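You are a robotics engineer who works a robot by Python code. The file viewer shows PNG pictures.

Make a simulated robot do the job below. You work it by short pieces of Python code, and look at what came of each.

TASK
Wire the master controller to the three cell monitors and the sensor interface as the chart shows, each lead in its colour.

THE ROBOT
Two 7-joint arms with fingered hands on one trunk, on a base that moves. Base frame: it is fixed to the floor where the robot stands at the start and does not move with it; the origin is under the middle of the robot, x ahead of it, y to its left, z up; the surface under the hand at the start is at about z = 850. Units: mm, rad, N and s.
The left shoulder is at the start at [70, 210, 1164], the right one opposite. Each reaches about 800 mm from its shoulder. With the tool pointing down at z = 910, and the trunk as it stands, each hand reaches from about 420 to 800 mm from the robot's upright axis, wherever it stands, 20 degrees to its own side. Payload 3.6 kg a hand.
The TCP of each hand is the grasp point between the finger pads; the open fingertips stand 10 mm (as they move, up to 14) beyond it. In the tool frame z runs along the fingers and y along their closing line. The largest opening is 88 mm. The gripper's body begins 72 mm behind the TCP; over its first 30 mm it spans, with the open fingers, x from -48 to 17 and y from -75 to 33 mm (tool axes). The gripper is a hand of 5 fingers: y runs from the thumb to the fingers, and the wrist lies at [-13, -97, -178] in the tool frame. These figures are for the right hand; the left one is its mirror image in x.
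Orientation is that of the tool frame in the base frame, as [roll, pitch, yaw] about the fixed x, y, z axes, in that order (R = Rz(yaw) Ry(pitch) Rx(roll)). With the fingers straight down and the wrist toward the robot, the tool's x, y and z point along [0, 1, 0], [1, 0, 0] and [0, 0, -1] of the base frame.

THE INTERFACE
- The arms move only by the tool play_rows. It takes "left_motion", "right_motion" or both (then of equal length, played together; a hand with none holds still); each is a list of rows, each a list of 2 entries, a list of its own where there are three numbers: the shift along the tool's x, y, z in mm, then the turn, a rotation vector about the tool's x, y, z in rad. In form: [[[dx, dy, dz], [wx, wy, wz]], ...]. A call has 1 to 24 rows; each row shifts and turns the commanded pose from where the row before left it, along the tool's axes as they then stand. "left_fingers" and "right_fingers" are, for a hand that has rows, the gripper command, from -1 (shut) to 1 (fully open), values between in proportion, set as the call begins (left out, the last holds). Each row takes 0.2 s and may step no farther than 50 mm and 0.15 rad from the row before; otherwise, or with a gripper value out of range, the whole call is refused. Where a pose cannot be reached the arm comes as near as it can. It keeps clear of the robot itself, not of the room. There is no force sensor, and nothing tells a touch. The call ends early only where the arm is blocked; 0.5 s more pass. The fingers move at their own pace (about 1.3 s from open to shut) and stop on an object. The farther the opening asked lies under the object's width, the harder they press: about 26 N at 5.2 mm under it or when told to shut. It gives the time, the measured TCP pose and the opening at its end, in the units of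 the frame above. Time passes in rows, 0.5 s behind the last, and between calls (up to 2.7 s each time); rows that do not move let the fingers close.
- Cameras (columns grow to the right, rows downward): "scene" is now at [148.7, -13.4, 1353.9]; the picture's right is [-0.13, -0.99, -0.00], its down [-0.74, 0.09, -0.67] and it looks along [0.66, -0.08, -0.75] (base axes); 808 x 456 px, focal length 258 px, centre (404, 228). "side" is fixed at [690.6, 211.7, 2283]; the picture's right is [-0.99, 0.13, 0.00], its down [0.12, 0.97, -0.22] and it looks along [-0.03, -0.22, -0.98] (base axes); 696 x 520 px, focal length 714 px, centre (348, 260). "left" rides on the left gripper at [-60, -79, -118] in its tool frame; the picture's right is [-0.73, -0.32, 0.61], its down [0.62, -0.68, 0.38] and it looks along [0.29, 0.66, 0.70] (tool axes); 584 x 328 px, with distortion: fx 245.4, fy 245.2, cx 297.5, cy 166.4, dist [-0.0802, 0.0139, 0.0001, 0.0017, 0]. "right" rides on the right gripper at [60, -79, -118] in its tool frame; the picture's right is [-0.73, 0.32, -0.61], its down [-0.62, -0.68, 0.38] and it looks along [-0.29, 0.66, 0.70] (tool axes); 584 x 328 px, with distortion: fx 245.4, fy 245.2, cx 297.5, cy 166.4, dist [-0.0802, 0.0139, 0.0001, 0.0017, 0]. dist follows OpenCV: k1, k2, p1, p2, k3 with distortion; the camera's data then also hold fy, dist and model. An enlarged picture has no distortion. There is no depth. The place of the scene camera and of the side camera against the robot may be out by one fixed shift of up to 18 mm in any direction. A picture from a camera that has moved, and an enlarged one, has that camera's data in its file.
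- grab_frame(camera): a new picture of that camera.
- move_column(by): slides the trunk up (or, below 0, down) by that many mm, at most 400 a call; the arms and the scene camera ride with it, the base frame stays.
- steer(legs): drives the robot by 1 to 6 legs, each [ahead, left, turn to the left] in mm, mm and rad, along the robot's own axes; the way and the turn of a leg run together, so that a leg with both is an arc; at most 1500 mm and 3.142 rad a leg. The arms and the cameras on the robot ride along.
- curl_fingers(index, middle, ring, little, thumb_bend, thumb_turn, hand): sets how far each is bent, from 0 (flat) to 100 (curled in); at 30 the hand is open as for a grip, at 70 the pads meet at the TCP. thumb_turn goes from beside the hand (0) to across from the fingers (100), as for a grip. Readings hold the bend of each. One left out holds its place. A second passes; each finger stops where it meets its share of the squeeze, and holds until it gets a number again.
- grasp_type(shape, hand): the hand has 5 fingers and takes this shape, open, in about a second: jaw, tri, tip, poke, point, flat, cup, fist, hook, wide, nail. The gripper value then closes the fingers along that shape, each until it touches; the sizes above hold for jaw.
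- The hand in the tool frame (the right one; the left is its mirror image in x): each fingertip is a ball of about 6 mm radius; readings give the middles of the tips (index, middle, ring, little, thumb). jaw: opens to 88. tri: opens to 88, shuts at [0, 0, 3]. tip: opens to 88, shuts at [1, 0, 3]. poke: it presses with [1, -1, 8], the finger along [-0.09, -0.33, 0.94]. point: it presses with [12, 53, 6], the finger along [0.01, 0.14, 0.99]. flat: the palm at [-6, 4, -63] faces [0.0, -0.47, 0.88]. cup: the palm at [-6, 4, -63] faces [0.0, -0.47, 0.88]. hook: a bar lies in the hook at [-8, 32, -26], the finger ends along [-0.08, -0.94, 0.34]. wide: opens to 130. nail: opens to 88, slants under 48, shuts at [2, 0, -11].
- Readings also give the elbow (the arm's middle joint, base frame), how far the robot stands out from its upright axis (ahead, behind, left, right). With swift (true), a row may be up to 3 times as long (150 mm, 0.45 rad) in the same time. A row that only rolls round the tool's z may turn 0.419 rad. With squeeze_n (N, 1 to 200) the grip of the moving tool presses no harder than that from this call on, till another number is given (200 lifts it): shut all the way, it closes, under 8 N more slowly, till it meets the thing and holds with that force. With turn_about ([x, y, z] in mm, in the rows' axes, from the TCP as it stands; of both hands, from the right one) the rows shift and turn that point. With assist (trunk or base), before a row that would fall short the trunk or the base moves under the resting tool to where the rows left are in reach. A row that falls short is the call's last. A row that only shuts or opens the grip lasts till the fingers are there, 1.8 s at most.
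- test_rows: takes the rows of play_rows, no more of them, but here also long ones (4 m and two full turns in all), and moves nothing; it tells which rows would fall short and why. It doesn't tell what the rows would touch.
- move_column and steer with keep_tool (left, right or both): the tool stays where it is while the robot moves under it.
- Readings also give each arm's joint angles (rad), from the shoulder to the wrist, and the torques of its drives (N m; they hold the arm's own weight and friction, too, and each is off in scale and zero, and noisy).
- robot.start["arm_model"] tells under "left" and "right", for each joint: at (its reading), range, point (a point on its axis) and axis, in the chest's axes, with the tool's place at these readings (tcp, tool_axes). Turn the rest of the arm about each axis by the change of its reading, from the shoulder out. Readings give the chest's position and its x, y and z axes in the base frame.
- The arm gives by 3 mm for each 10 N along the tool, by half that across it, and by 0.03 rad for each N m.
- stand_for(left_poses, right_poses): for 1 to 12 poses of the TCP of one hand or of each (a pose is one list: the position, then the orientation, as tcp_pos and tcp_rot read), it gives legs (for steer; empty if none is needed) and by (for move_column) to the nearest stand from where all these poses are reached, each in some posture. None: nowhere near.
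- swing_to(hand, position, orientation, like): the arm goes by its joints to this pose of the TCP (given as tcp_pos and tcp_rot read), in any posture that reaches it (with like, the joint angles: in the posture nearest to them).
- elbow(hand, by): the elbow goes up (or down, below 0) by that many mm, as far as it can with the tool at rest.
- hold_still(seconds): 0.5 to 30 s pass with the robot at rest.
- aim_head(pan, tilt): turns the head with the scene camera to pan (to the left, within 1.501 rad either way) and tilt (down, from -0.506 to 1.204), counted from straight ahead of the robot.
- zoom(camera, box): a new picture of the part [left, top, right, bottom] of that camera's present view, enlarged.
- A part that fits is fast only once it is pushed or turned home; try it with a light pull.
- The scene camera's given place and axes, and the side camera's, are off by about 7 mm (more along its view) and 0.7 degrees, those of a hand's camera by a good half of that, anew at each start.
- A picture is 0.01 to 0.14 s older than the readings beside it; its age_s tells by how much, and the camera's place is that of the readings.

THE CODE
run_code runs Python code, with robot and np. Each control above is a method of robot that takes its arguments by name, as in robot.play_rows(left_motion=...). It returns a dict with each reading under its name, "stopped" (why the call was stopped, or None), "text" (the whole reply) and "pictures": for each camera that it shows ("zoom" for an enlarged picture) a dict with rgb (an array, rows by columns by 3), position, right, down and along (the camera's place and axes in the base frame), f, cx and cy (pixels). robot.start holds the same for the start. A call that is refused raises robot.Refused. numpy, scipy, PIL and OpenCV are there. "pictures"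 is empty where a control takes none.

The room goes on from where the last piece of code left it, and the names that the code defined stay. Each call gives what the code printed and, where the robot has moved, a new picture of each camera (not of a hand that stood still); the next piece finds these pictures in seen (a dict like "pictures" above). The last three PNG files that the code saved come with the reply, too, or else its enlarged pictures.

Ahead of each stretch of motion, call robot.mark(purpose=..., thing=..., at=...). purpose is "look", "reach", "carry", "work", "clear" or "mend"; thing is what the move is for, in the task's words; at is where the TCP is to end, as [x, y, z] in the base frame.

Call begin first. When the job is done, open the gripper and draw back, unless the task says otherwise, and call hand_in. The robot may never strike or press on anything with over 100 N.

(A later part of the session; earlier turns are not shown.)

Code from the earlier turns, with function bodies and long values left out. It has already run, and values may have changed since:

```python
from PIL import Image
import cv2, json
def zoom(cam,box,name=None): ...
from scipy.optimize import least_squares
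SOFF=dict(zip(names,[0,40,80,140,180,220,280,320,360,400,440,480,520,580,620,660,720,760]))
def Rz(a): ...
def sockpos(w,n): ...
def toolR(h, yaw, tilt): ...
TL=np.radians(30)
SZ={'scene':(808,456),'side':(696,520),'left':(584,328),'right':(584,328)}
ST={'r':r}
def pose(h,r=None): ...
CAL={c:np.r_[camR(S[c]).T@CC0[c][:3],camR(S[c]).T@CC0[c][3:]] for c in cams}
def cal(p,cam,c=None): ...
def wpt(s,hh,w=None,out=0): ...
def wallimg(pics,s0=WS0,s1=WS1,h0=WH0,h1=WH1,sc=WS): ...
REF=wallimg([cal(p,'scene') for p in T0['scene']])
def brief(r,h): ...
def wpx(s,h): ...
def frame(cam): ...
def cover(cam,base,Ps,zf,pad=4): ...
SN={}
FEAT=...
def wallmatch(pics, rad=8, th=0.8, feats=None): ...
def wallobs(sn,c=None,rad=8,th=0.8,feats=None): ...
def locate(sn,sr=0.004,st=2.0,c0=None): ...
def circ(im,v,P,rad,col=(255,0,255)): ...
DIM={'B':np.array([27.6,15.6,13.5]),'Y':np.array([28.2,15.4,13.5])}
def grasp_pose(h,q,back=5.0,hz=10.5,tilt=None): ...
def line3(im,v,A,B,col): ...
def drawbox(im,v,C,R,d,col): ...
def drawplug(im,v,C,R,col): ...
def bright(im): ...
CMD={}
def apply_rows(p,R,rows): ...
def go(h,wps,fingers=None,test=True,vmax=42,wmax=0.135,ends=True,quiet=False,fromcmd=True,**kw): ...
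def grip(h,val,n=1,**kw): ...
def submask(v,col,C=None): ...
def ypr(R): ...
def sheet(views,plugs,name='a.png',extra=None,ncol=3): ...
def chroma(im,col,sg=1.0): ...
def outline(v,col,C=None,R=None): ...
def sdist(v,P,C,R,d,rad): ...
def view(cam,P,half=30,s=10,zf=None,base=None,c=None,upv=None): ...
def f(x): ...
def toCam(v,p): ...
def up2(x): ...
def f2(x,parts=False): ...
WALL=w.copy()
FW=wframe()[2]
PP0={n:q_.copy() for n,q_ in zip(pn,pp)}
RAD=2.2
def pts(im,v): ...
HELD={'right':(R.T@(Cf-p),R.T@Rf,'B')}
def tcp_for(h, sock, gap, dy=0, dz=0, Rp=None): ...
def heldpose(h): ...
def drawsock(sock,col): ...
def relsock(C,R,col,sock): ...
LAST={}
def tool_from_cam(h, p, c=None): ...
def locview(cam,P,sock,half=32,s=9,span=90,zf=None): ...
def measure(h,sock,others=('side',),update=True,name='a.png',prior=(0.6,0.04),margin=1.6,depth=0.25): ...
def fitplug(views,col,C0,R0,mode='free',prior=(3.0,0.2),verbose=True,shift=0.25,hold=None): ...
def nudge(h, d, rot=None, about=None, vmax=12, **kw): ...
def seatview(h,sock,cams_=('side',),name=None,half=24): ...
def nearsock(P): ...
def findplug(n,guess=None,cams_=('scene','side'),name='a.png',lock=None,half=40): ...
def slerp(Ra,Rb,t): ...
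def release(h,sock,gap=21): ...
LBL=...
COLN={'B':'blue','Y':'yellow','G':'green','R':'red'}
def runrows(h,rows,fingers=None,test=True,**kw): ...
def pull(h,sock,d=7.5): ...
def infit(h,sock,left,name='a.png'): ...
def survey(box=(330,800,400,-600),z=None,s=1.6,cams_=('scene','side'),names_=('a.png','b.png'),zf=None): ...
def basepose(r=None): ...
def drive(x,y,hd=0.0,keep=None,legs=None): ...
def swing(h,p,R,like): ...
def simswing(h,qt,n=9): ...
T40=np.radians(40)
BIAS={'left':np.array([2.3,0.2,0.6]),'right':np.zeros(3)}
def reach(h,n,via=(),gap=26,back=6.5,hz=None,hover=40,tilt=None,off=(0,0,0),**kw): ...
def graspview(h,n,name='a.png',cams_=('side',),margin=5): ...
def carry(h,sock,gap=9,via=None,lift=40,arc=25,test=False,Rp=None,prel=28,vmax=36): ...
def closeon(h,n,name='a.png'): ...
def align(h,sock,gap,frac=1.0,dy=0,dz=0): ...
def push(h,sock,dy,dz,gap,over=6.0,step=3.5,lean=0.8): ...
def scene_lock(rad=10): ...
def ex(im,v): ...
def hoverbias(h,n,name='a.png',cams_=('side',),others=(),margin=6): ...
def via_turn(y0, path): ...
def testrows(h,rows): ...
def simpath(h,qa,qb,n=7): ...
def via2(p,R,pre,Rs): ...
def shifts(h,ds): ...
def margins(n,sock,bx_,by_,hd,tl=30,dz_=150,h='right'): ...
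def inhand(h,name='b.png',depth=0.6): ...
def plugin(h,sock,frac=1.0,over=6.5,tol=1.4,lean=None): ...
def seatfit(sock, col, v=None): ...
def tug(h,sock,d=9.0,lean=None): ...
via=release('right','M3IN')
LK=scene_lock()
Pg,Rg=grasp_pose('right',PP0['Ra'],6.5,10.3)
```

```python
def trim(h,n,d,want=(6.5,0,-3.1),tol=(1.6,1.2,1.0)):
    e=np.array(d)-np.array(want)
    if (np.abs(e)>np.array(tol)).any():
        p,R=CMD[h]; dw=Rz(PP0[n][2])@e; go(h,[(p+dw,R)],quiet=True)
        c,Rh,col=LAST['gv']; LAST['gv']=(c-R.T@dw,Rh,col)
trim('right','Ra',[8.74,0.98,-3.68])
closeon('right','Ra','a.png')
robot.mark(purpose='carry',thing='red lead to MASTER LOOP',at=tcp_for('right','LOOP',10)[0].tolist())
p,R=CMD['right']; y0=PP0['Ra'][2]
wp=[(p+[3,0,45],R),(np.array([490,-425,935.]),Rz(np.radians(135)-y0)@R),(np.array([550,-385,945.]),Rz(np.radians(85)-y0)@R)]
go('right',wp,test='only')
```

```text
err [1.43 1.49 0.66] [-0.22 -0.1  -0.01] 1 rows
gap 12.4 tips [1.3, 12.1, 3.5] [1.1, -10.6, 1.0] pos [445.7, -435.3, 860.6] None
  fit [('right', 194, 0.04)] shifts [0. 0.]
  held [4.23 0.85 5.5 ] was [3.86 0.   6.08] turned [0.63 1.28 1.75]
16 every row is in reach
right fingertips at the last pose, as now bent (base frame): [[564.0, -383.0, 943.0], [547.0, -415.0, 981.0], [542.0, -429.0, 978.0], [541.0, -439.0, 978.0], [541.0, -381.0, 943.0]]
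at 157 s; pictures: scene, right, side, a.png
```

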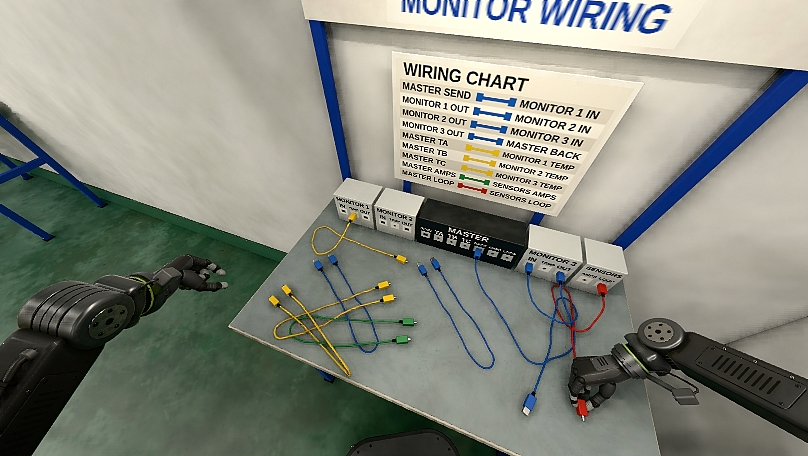

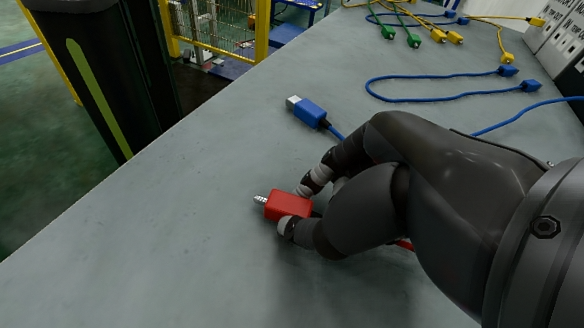

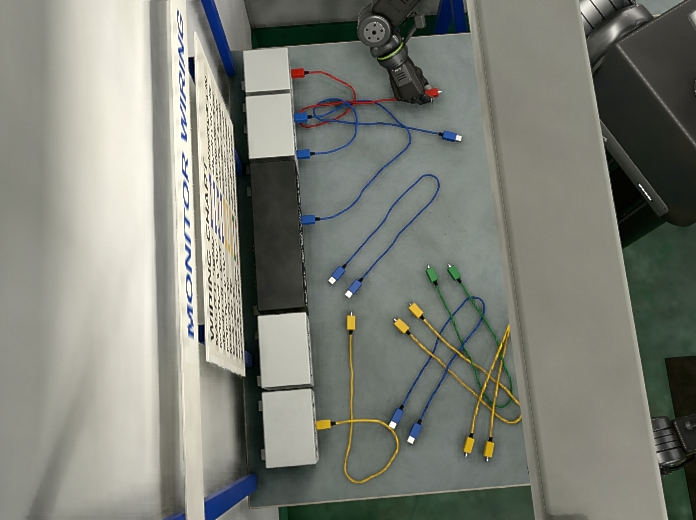

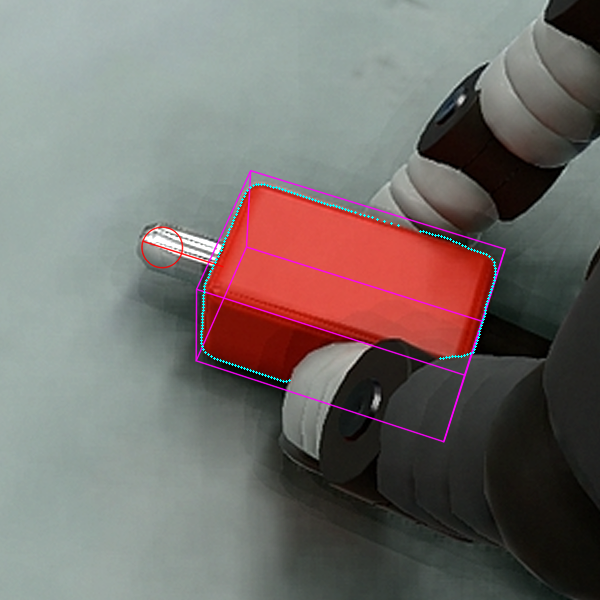

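```python
wp=[(p+[3,0,45],R),(np.array([490,-420,935.]),Rz(np.radians(135)-y0)@R),(np.array([560,-360,945.]),Rz(np.radians(75)-y0)@R)]
go('right',wp)
drive(100,170,0,keep='right'); CMD['right']=pose('right'); CMD['left']=pose('left'); brief(ST['r'],'right')
inhand('right')
BIAS['right']=np.array([1.0,0.5,0.])
carry('right','LOOP',gap=12,arc=0)
measure('right','LOOP',prior=(1.2,0.08),margin=2.5,depth=0.5)
```

```text
right pos [561.7, -360.0, 946.1] gap 12.3 q [-0.7, 0.281, 0.541, 2.262, 0.654, -0.878, 0.651] stopped None base [114.3, -166.8, 0.437] chest [109.6, -163.9, 1315.7]
  err [1.7 0.  1.1] [-0.14 -0.19 -0.08] 18 rows
base [ 92.  173.9] heading -0.06 stopped None
   left reading-cmd [ 7.66 -5.3  -0.8 ]
right pos [559.4, -359.6, 944.1] gap 13.4 q [0.002, 0.873, 0.29, 1.159, 1.534, -1.012, -0.267] stopped None base [92.0, 173.9, 0.002] chest [95.6, 172.6, 1315.3]
  fit [('right', 171, 0.05)] shifts [0. 0.]
  held [4.14 0.62 5.81] was [4.23 0.85 5.5 ] turned [-1.17 -4.21 -2.36]
right pos [703.1, -253.9, 903.7] gap 11.4 q [0.447, 0.274, -0.01, 1.19, -0.417, -1.199, 1.801] stopped None base [92.0, 173.8, 0.002] chest [97.4, 172.9, 1315.7]
   right wall feats 2 rms 0.03 corr [-1.58 -0.2  -0.43] [ 0.02 -0.05 -0.01]
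  as held: [-11.45  -0.53   0.93] [-0.02  0.01  0.09]
  fit [('right', 184, 0.04)] shifts [0. 0.]
  TIP vs socket [-10.66  -2.03   1.75] ypr [-2.9  -2.87  0.41] | moved in hand [0.57 0.33 0.71] turned [ 0.24 -2.9  -2.87]
at 173 s; pictures: scene, right, left, side, b.png, a.png
```

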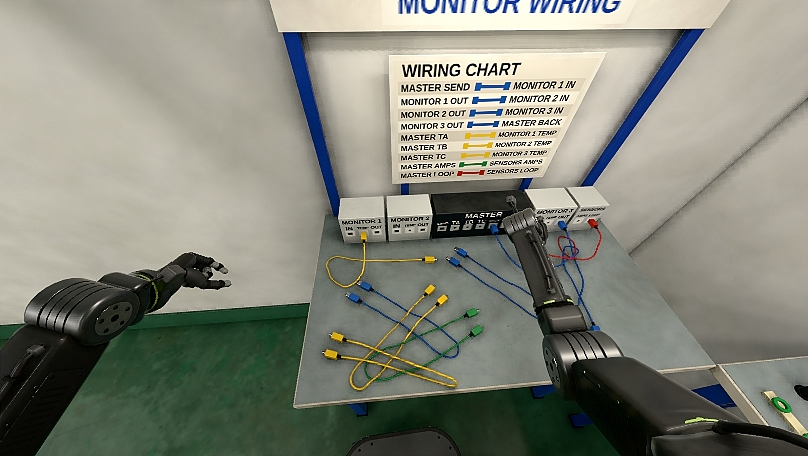

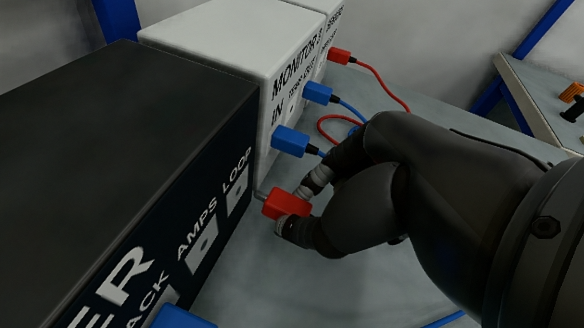

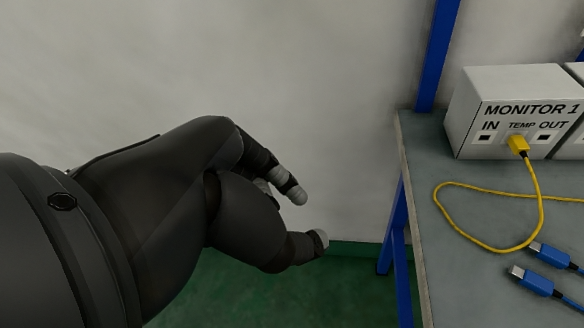

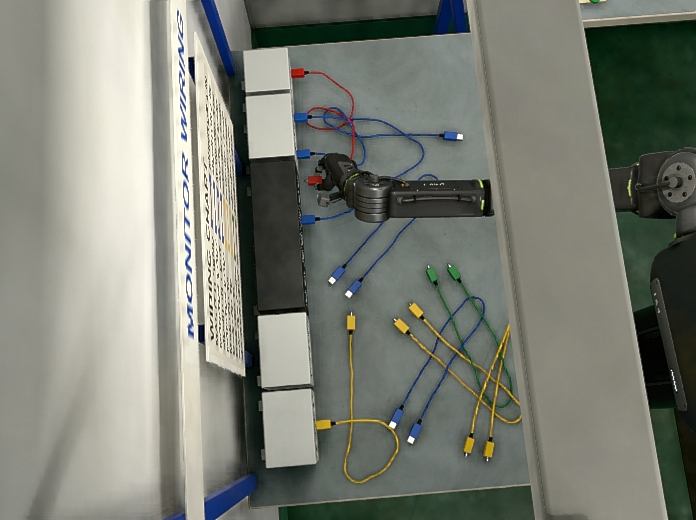

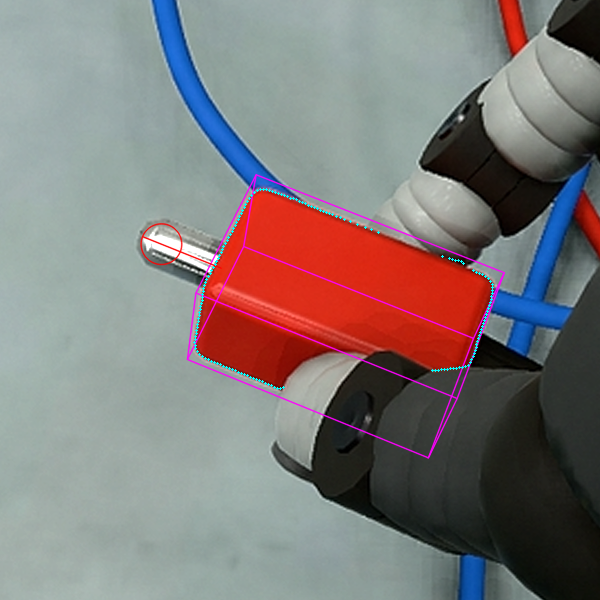

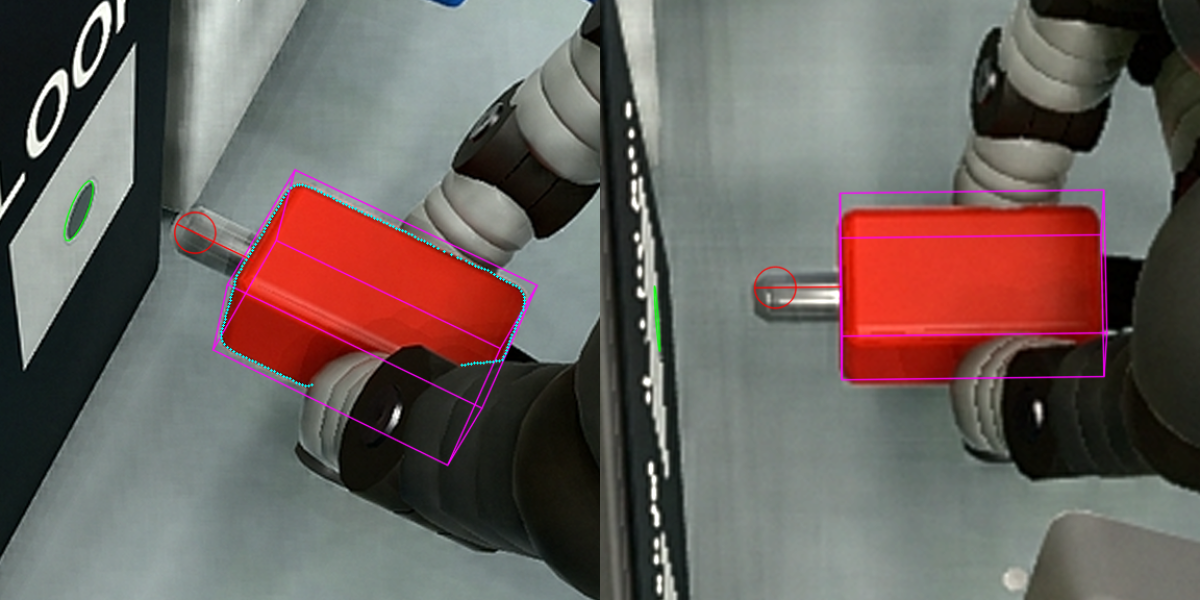

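```python
sn=[s for k,s in SN.items() if k.startswith('right_')][-1]
pics=[cal(p,'right',sn['c']) for p in sn['t']]
print(wallmatch(pics,4,0.3,[f for f in FEAT if abs(f[0]-520)<=130]))
im=wallimg(pics,420,660,-30,70,5); a,b=wpx(420,70);c_,d=wpx(660,-30)
Image.fromarray(np.vstack([bright(im),cv2.resize(REF[b:d,a:c_],(im.shape[1],im.shape[0]))])).save('a.png')
```

```text
[[440.     0.   440.32   0.31   0.4 ]
 [480.     0.   480.13   0.08   0.95]
 [520.     0.   520.13  -0.03   0.93]
 [580.     0.   580.85  -0.13   0.43]
 [620.     0.   621.86  -1.22   0.83]
 [440.    23.   440.2   23.04   0.82]
 [480.    23.   480.07  23.02   0.99]
 [520.    23.   520.05  22.91   0.98]
 [580.    23.   580.23  22.73   0.96]
 [620.    23.   620.87  22.58   0.4 ]
 [440.    49.   440.13  48.93   0.83]
 [580.    49.   580.4   48.68   0.8 ]
 [620.    49.   620.57  48.71   0.71]]
at 173 s; pictures: a.png
```

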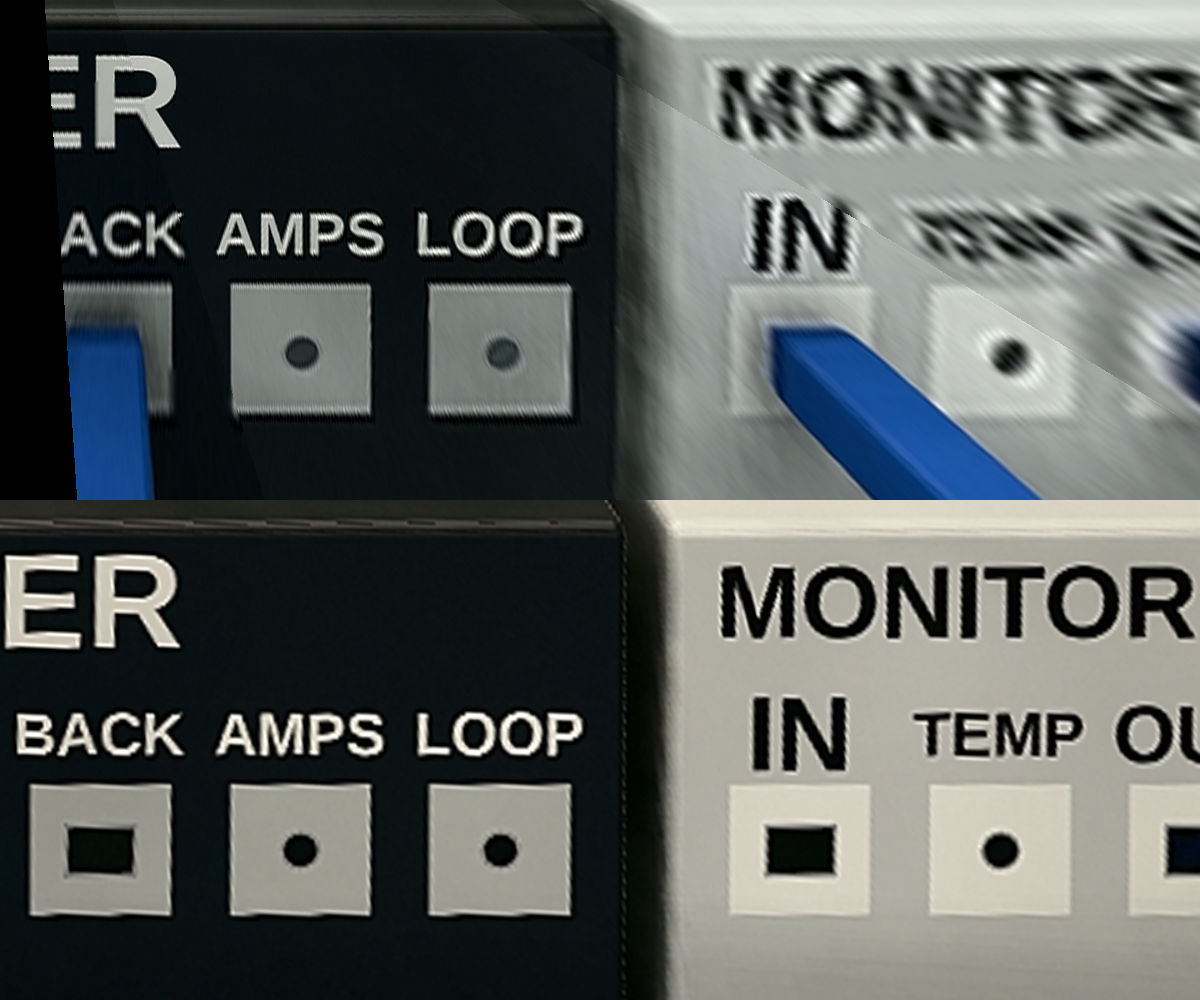

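```python
def locview(cam,P,sock,half=32,s=9,span=90,zf=None):
    base=frame(cam); c=None; sn=None
    if cam!='side' and sock:
        s0=SOFF[sock]; hand=cam in('left','right'); sp=span if hand else 220
        W,H=SZ[cam]; cand=[f for f in FEAT if abs(f[0]-s0)<=sp]
        if hand: t=cover(cam,base,[wpt(s0+a,b) for a in(-45,45) for b in(-18,35)]+[P],2.0,0)+[zoom(cam,[0,0,W,H])]
        else: t=cover(cam,base,[wpt(np.clip(s0+a,-20,780),b) for a in(-sp,sp) for b in(-18,62)],5,0)
        sn=dict(cam=cam,base=base,t=t,r=ST['r']); m=wallobs(sn,rad=12,th=0.78,feats=cand)
        if len(m)>=2:
            c,e=locate(sn,0.002,1.2); m2=wallobs(sn,c,rad=3,th=0.82,feats=cand)
            if len(m2)>=2: c,e=locate(sn,0.002,1.0)
            print('  ',cam,'wall feats',len(m),len(m2),'rms',round(e,2),'corr',c[3:]-CAL[cam][3:],np.degrees(c[:3]-CAL[cam][:3]))
            LAST['sn']=sn
        else: print('  ',cam,'no wall lock',len(m))
    v=view(cam,P,half,s,zf,base,c); v['c']=c; v['base']=base; return v
plugin('right','LOOP',lean=2.0)
```

```text
right pos [711.4, -255.3, 903.5] gap 11.4 q [0.49, 0.281, -0.026, 1.133, -0.391, -1.196, 1.735] stopped None base [92.0, 173.8, 0.002] chest [97.3, 172.8, 1315.7]
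  err [ 0.58 -1.05 -0.08] [ 0.   -0.05 -0.18] 2 rows
   right wall feats 5 6 rms 0.04 corr [-0.96 -0.43  0.02] [-0.05 -0.04  0.01]
  as held: [-3.29 -0.27  0.18] [-0.17  0.02 -0.16]
  fit [('right', 177, 0.04)] shifts [-0.  0.]
  TIP vs socket [-3.3  -0.34  0.05] ypr [-0.03 -0.04  0.42] | moved in hand [-0.08  0.12  0.13] turned [ 0.58 -0.06  0.13]
right pos [727.1, -255.3, 903.8] gap 10.1 q [0.571, 0.267, -0.04, 1.011, -0.415, -1.161, 1.752] stopped None base [91.9, 173.8, 0.002] chest [95.6, 172.8, 1315.8]
  give [-2.69 -2.65  0.27] torques [16.56, 0.65, -1.09, 6.95, 0.36, 2.4, 0.32] tips [-0.7, 11.8, 2.7] [-1.4, -9.4, 1.7]
at 176 s; pictures: scene, right, side, b.png, a.png
```

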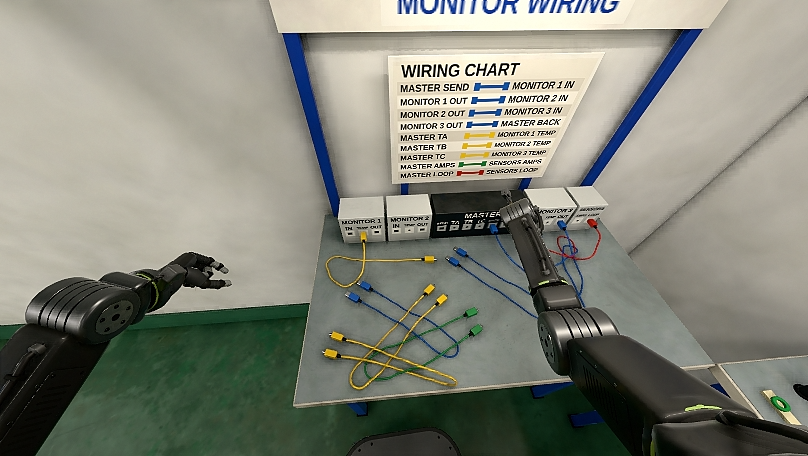

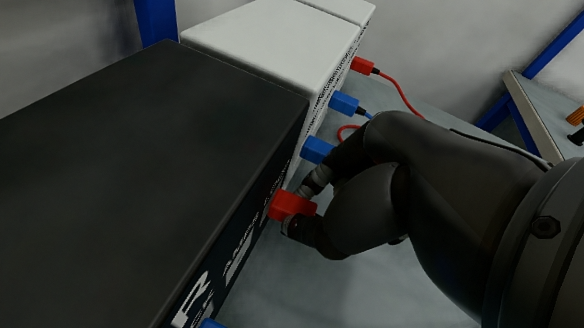

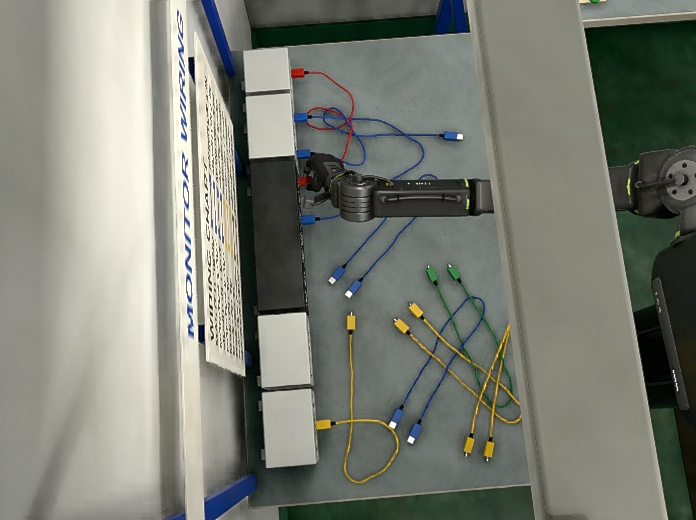

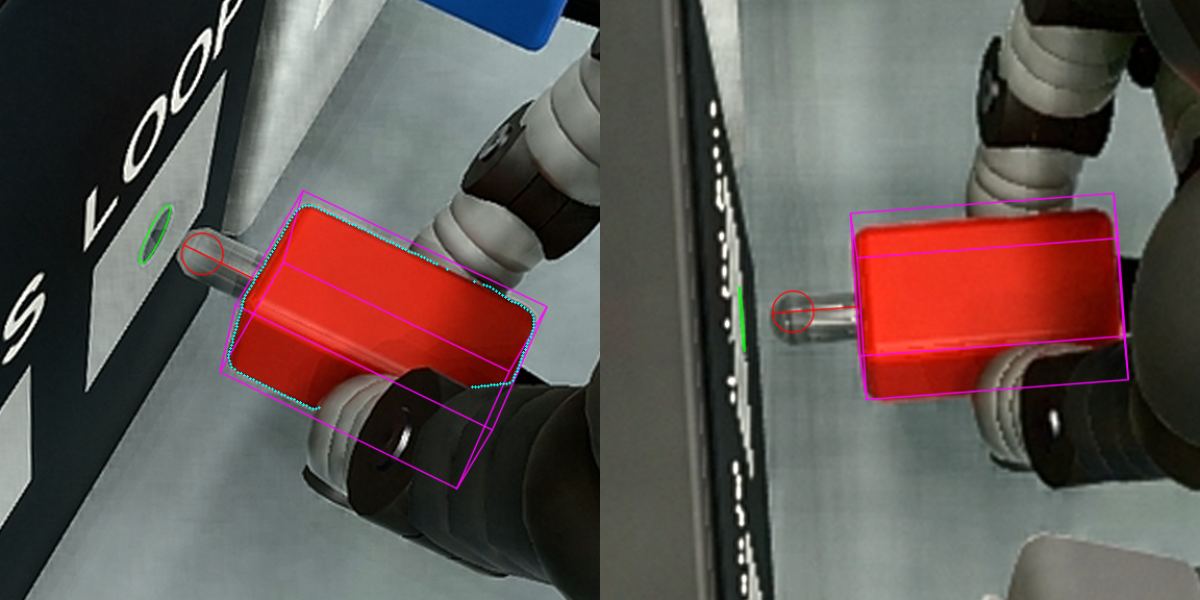

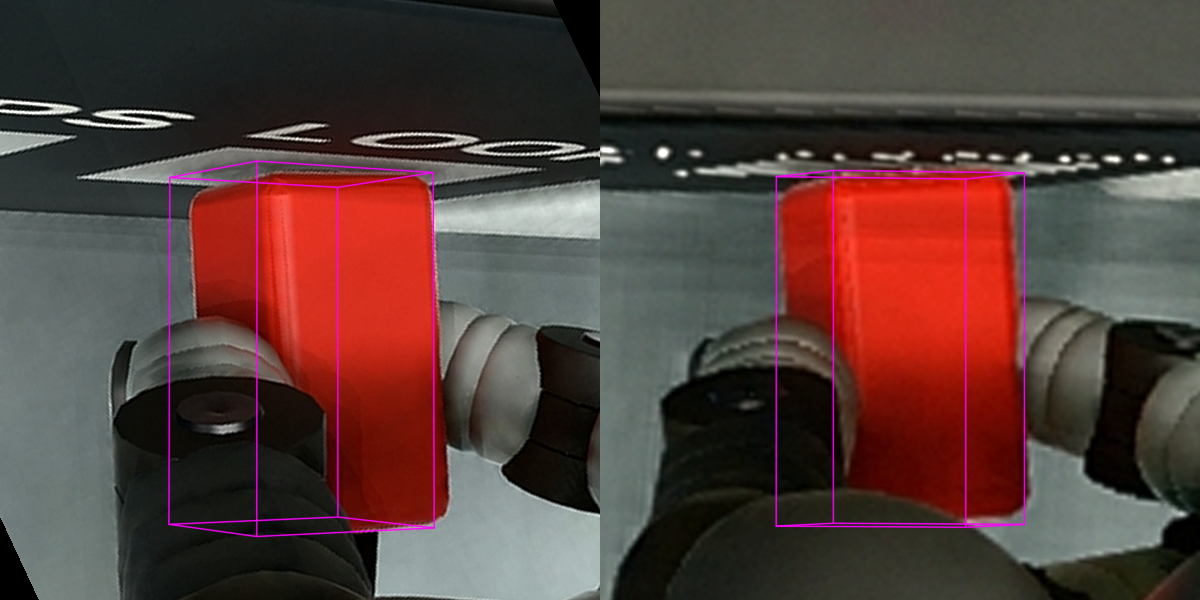

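```python
shifts('right',[[0.3,1.0,0]]); seatfit('LOOP','R')
tug('right','LOOP',9.5,lean=2.2)
```

```text
right pos [727.3, -255.1, 903.3] gap 10.0 q [0.572, 0.267, -0.04, 1.005, -0.417, -1.157, 1.754] stopped None base [92.0, 173.8, 0.002] chest [95.1, 172.9, 1315.8]
  give [-2.8  -3.44 -0.23] torques [17.54, 0.43, -1.49, 6.7, 0.35, 2.62, 0.34] tips [-0.7, 11.8, 2.7] [-1.4, -9.4, 1.7]
  seat LOOP: out by -0.21 mm, side -0.10, skew 2.9 deg (200 pts)
right pos [724.2, -253.8, 903.6] gap 10.0 q [0.536, 0.272, -0.031, 1.066, -0.405, -1.171, 1.742] stopped None base [92.2, 173.8, 0.003] chest [98.7, 173.4, 1314.5]
  give [ 3.55 -0.09  0.07] torques [10.78, 4.22, 1.13, 4.42, -0.22, -0.35, 0.0] tips [-0.7, 11.8, 2.7] [2.6, -9.6, 1.8]
  seat LOOP: out by -0.37 mm, side 0.74, skew 0.7 deg (239 pts)
at 177 s; pictures: scene, side, c.png
```

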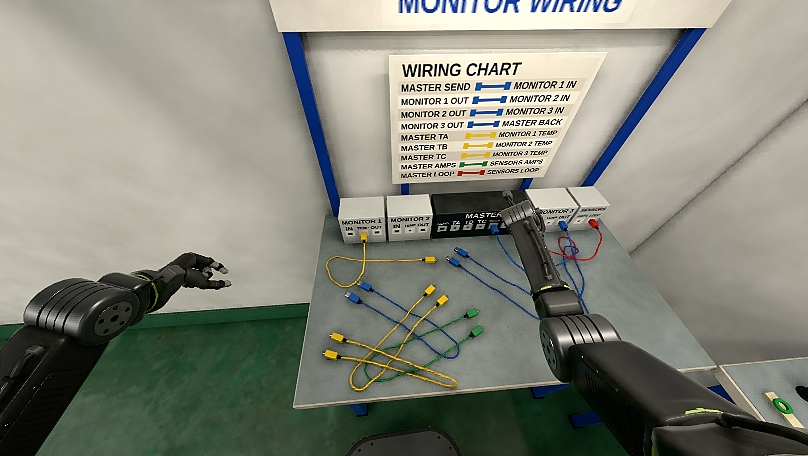

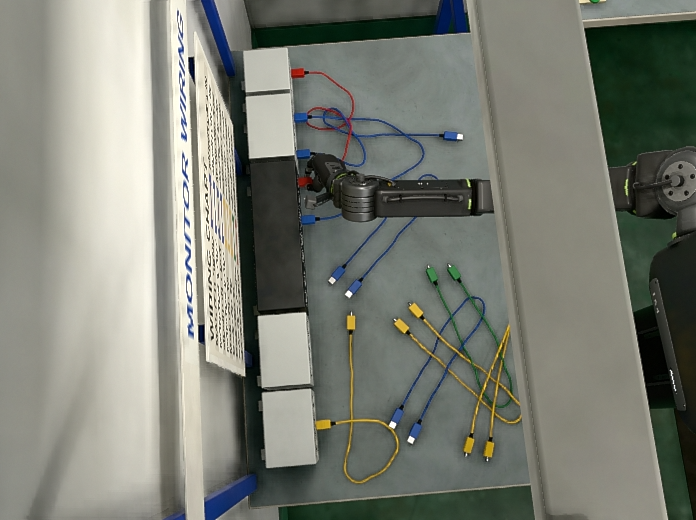

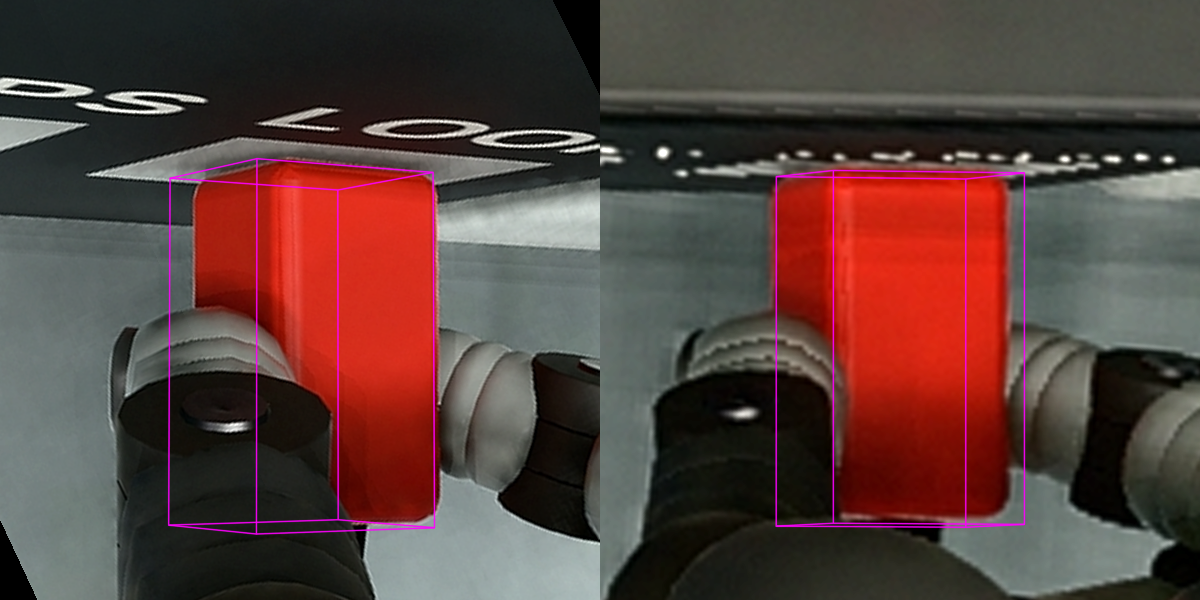

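```python
via=release('right','LOOP')
robot.mark(purpose='reach',thing='plug of the blue lead',at=[685,-73,861])
go('right',via+[(np.array([660,-295,965.]),toolR('right',np.radians(40),T40))])
drive(100,390,0); CMD['right']=pose('right'); CMD['left']=pose('left'); brief(ST['r'],'right')
LK=scene_lock(); findplug('B2a',lock=LK); findplug('B2b',lock=LK,name='b.png'); seatfit('LOOP','R')
```

```text
released gap 20.4 [722.9, -255.5, 904.4]
right pos [660.8, -296.5, 964.9] gap 19.4 q [0.106, 0.686, 0.134, 1.471, 0.663, -0.775, 0.942] stopped None base [92.0, 173.8, 0.002] chest [97.7, 172.3, 1315.4]
  err [ 0.8 -1.5 -0.1] [-0.1   0.3  -0.03] 8 rows
base [103.5 388.2] heading -0.07 stopped None
   left reading-cmd [-4.19 -1.06 -0.4 ]
   right reading-cmd [-3.36 -2.43  0.5 ]
right pos [668.0, -83.2, 965.5] gap 19.4 q [0.106, 0.686, 0.136, 1.471, 0.663, -0.777, 0.944] stopped None base [103.5, 388.2, -0.005] chest [104.1, 383.9, 1315.8]
  scene feats 41 rms 0.07 corr [-0.01  0.18 -0.36] [ 0.   -0.01 -0.01]
  fit [('scene', 289, 0.06), ('side', 226, 0.08)] shifts [-0.13  0.06  0.   -0.1 ]
B2a [688.87 -68.82 857.38] yaw 42.8 | free fit [688.79 -68.66 857.78] [42.95 -0.65  1.02]
  fit [('scene', 293, 0.05), ('side', 225, 0.12)] shifts [-0.05 -0.01  0.01 -0.05]
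B2b [658.92 -36.69 857.38] yaw 42.9 | free fit [658.89 -36.63 857.52] [42.99 -0.36  1.63]
  seat LOOP: out by -0.05 mm, side 0.04, skew 2.5 deg (321 pts)
at 183 s; pictures: scene, right, left, side, a.png, b.png
```

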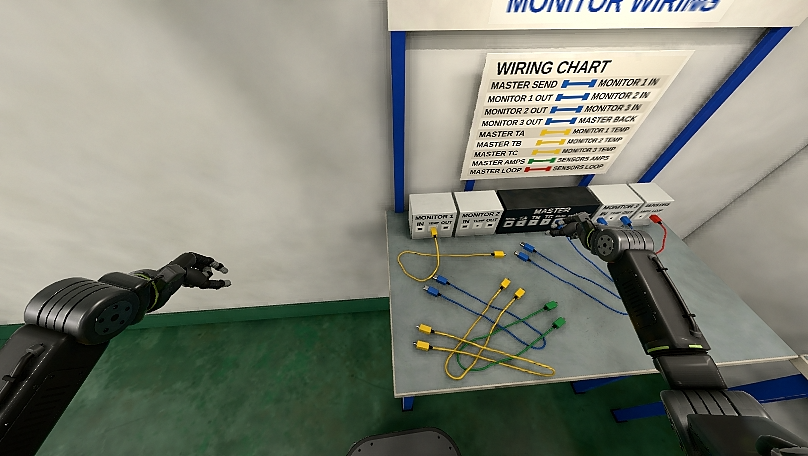

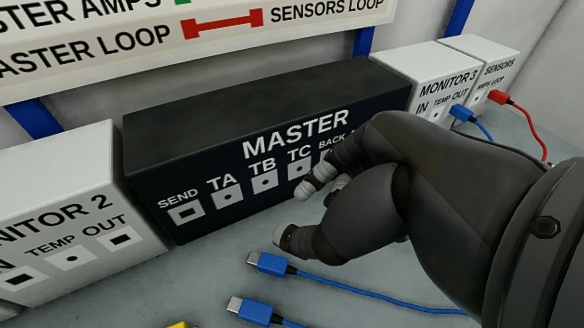

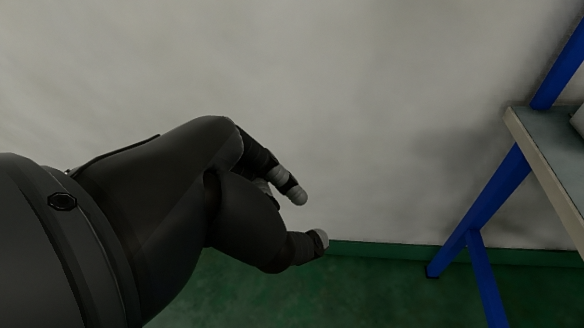

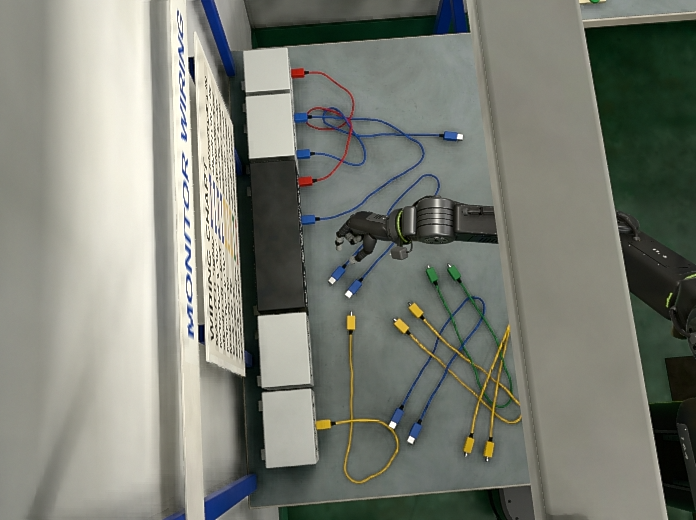

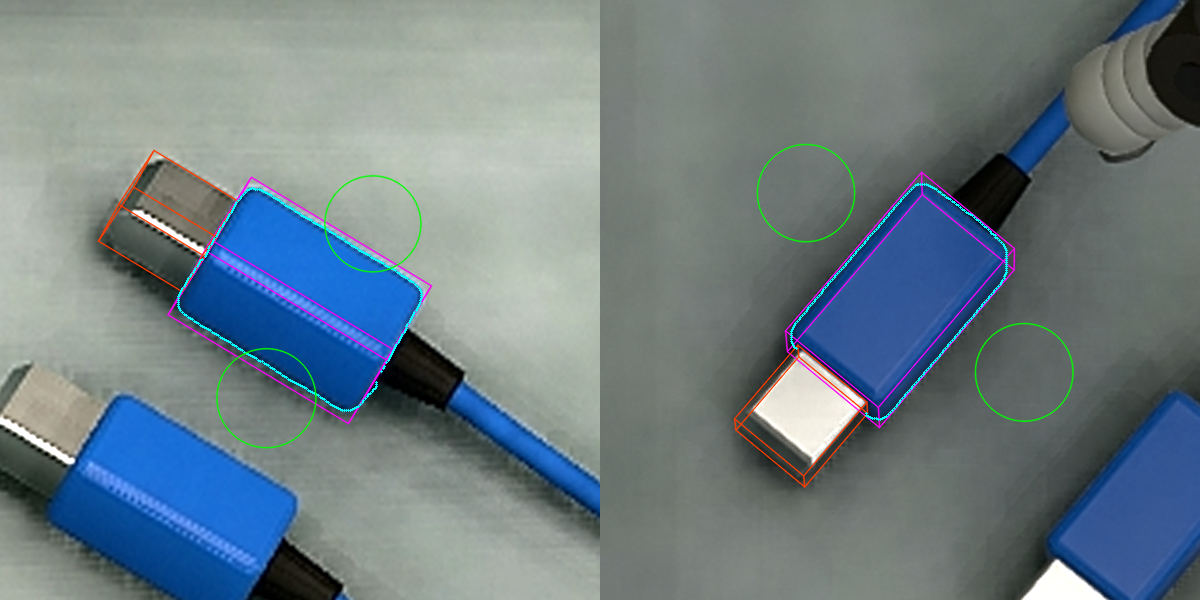

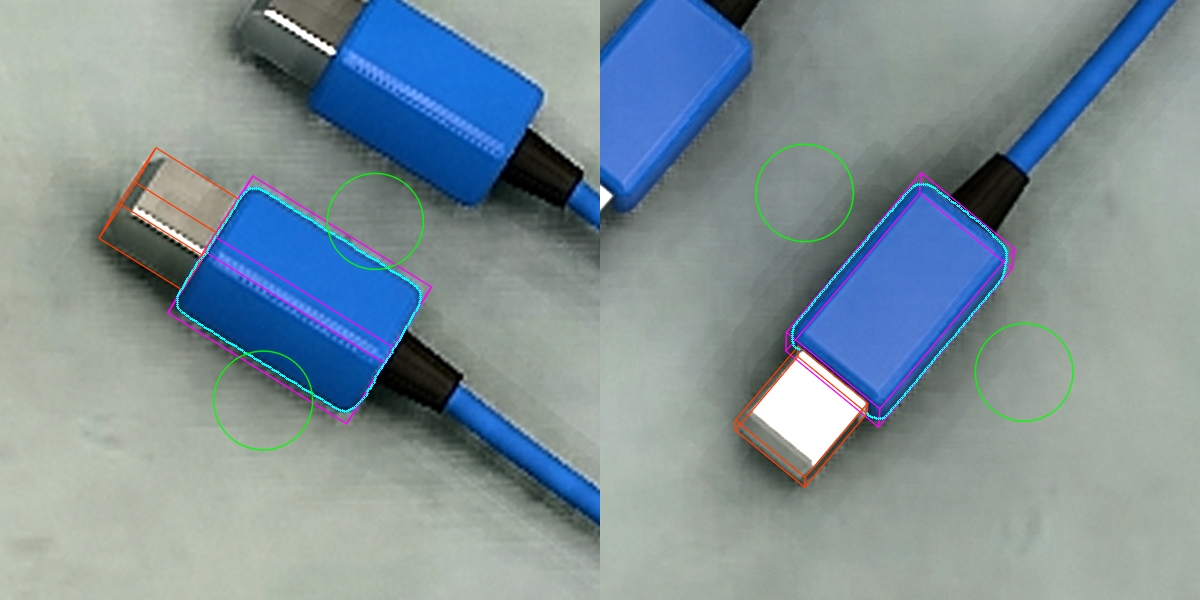

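```python
def pick(h,n,via=(),tilt=None,gap=25,hover=35,margin=5,**kw):
    reach(h,n,via,tilt=T40 if tilt is None else tilt,gap=gap,hover=hover,**kw)
    d=graspview(h,n,'c.png',margin=margin)
    if abs(d[0]-6.5)>5 or abs(d[1])>4.5 or abs(d[2]+3.1)>3.5: raise RuntimeError('grasp is off: %s'%d)
    BIAS[h]=BIAS[h]*0.5+0.5*(BIAS[h]-Rz(PP0[n][2])@(d-np.array([6.5,0,-3.0])))
    trim(h,n,d); closeon(h,n,'b.png')
BIAS['right']=hoverbias('right','B2a')
pick('right','B2a')
carry('right','SEND',gap=11,arc=5,via=lambda p,R,pre,Rs:[(p+[-3,0,35],R)],prel=20)
measure('right','SEND',prior=(1.2,0.08),margin=2.5,depth=0.5)
```

```text
fit [('right', 259, 0.05)] shifts [0. 0.]
  true TCP - cmd [ 1.69 -1.14 -1.96]  dyaw 0.02414286563973178
right pos [683.3, -72.3, 861.1] gap 23.0 q [0.237, 0.597, -0.031, 1.054, 0.862, -0.464, 0.627] stopped None base [103.5, 388.2, -0.005] chest [104.2, 385.8, 1315.8]
  grasp err (plug axes) [ 0.51 -0.76 -1.05]
  fit [('right', 202, 0.05)] shifts [-0. -0.]
  plug in tool [ 1.46 -0.47  6.25] | plug minus TCP (plug axes) [ 5.14  0.45 -3.84] | seen minus known [-2.4  -0.79  1.49] dyaw 0.7
gap 7.5 tips [1.0, 9.8, 2.7] [-0.7, -11.1, 1.8] pos [683.4, -72.3, 861.0] None
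  fit [('right', 168, 0.04)] shifts [0. 0.]
  held [ 1.25 -0.46  5.56] was [ 1.46 -0.47  6.25] turned [-1.86 -0.39  5.85]
right pos [711.9, -13.8, 905.4] gap 7.7 q [0.384, 0.161, 0.03, 1.251, -0.62, -1.148, 2.044] stopped None base [103.5, 388.2, -0.005] chest [105.7, 386.2, 1315.3]
   right wall feats 10 10 rms 0.08 corr [-0.31  1.03 -0.88] [-0.01 -0.13 -0.03]
  as held: [-12.74   1.16   1.33] [ 0.06  0.13 -0.04]
  fit [('right', 142, 0.06)] shifts [0. 0.]
  TIP vs socket [-10.95  -5.89   2.99] ypr [-12.83  -1.87   8.01] | moved in hand [2.46 0.72 1.07] turned [  7.82  -2.89 -12.72]
at 189 s; pictures: scene, right, side, c.png, b.png, a.png
```

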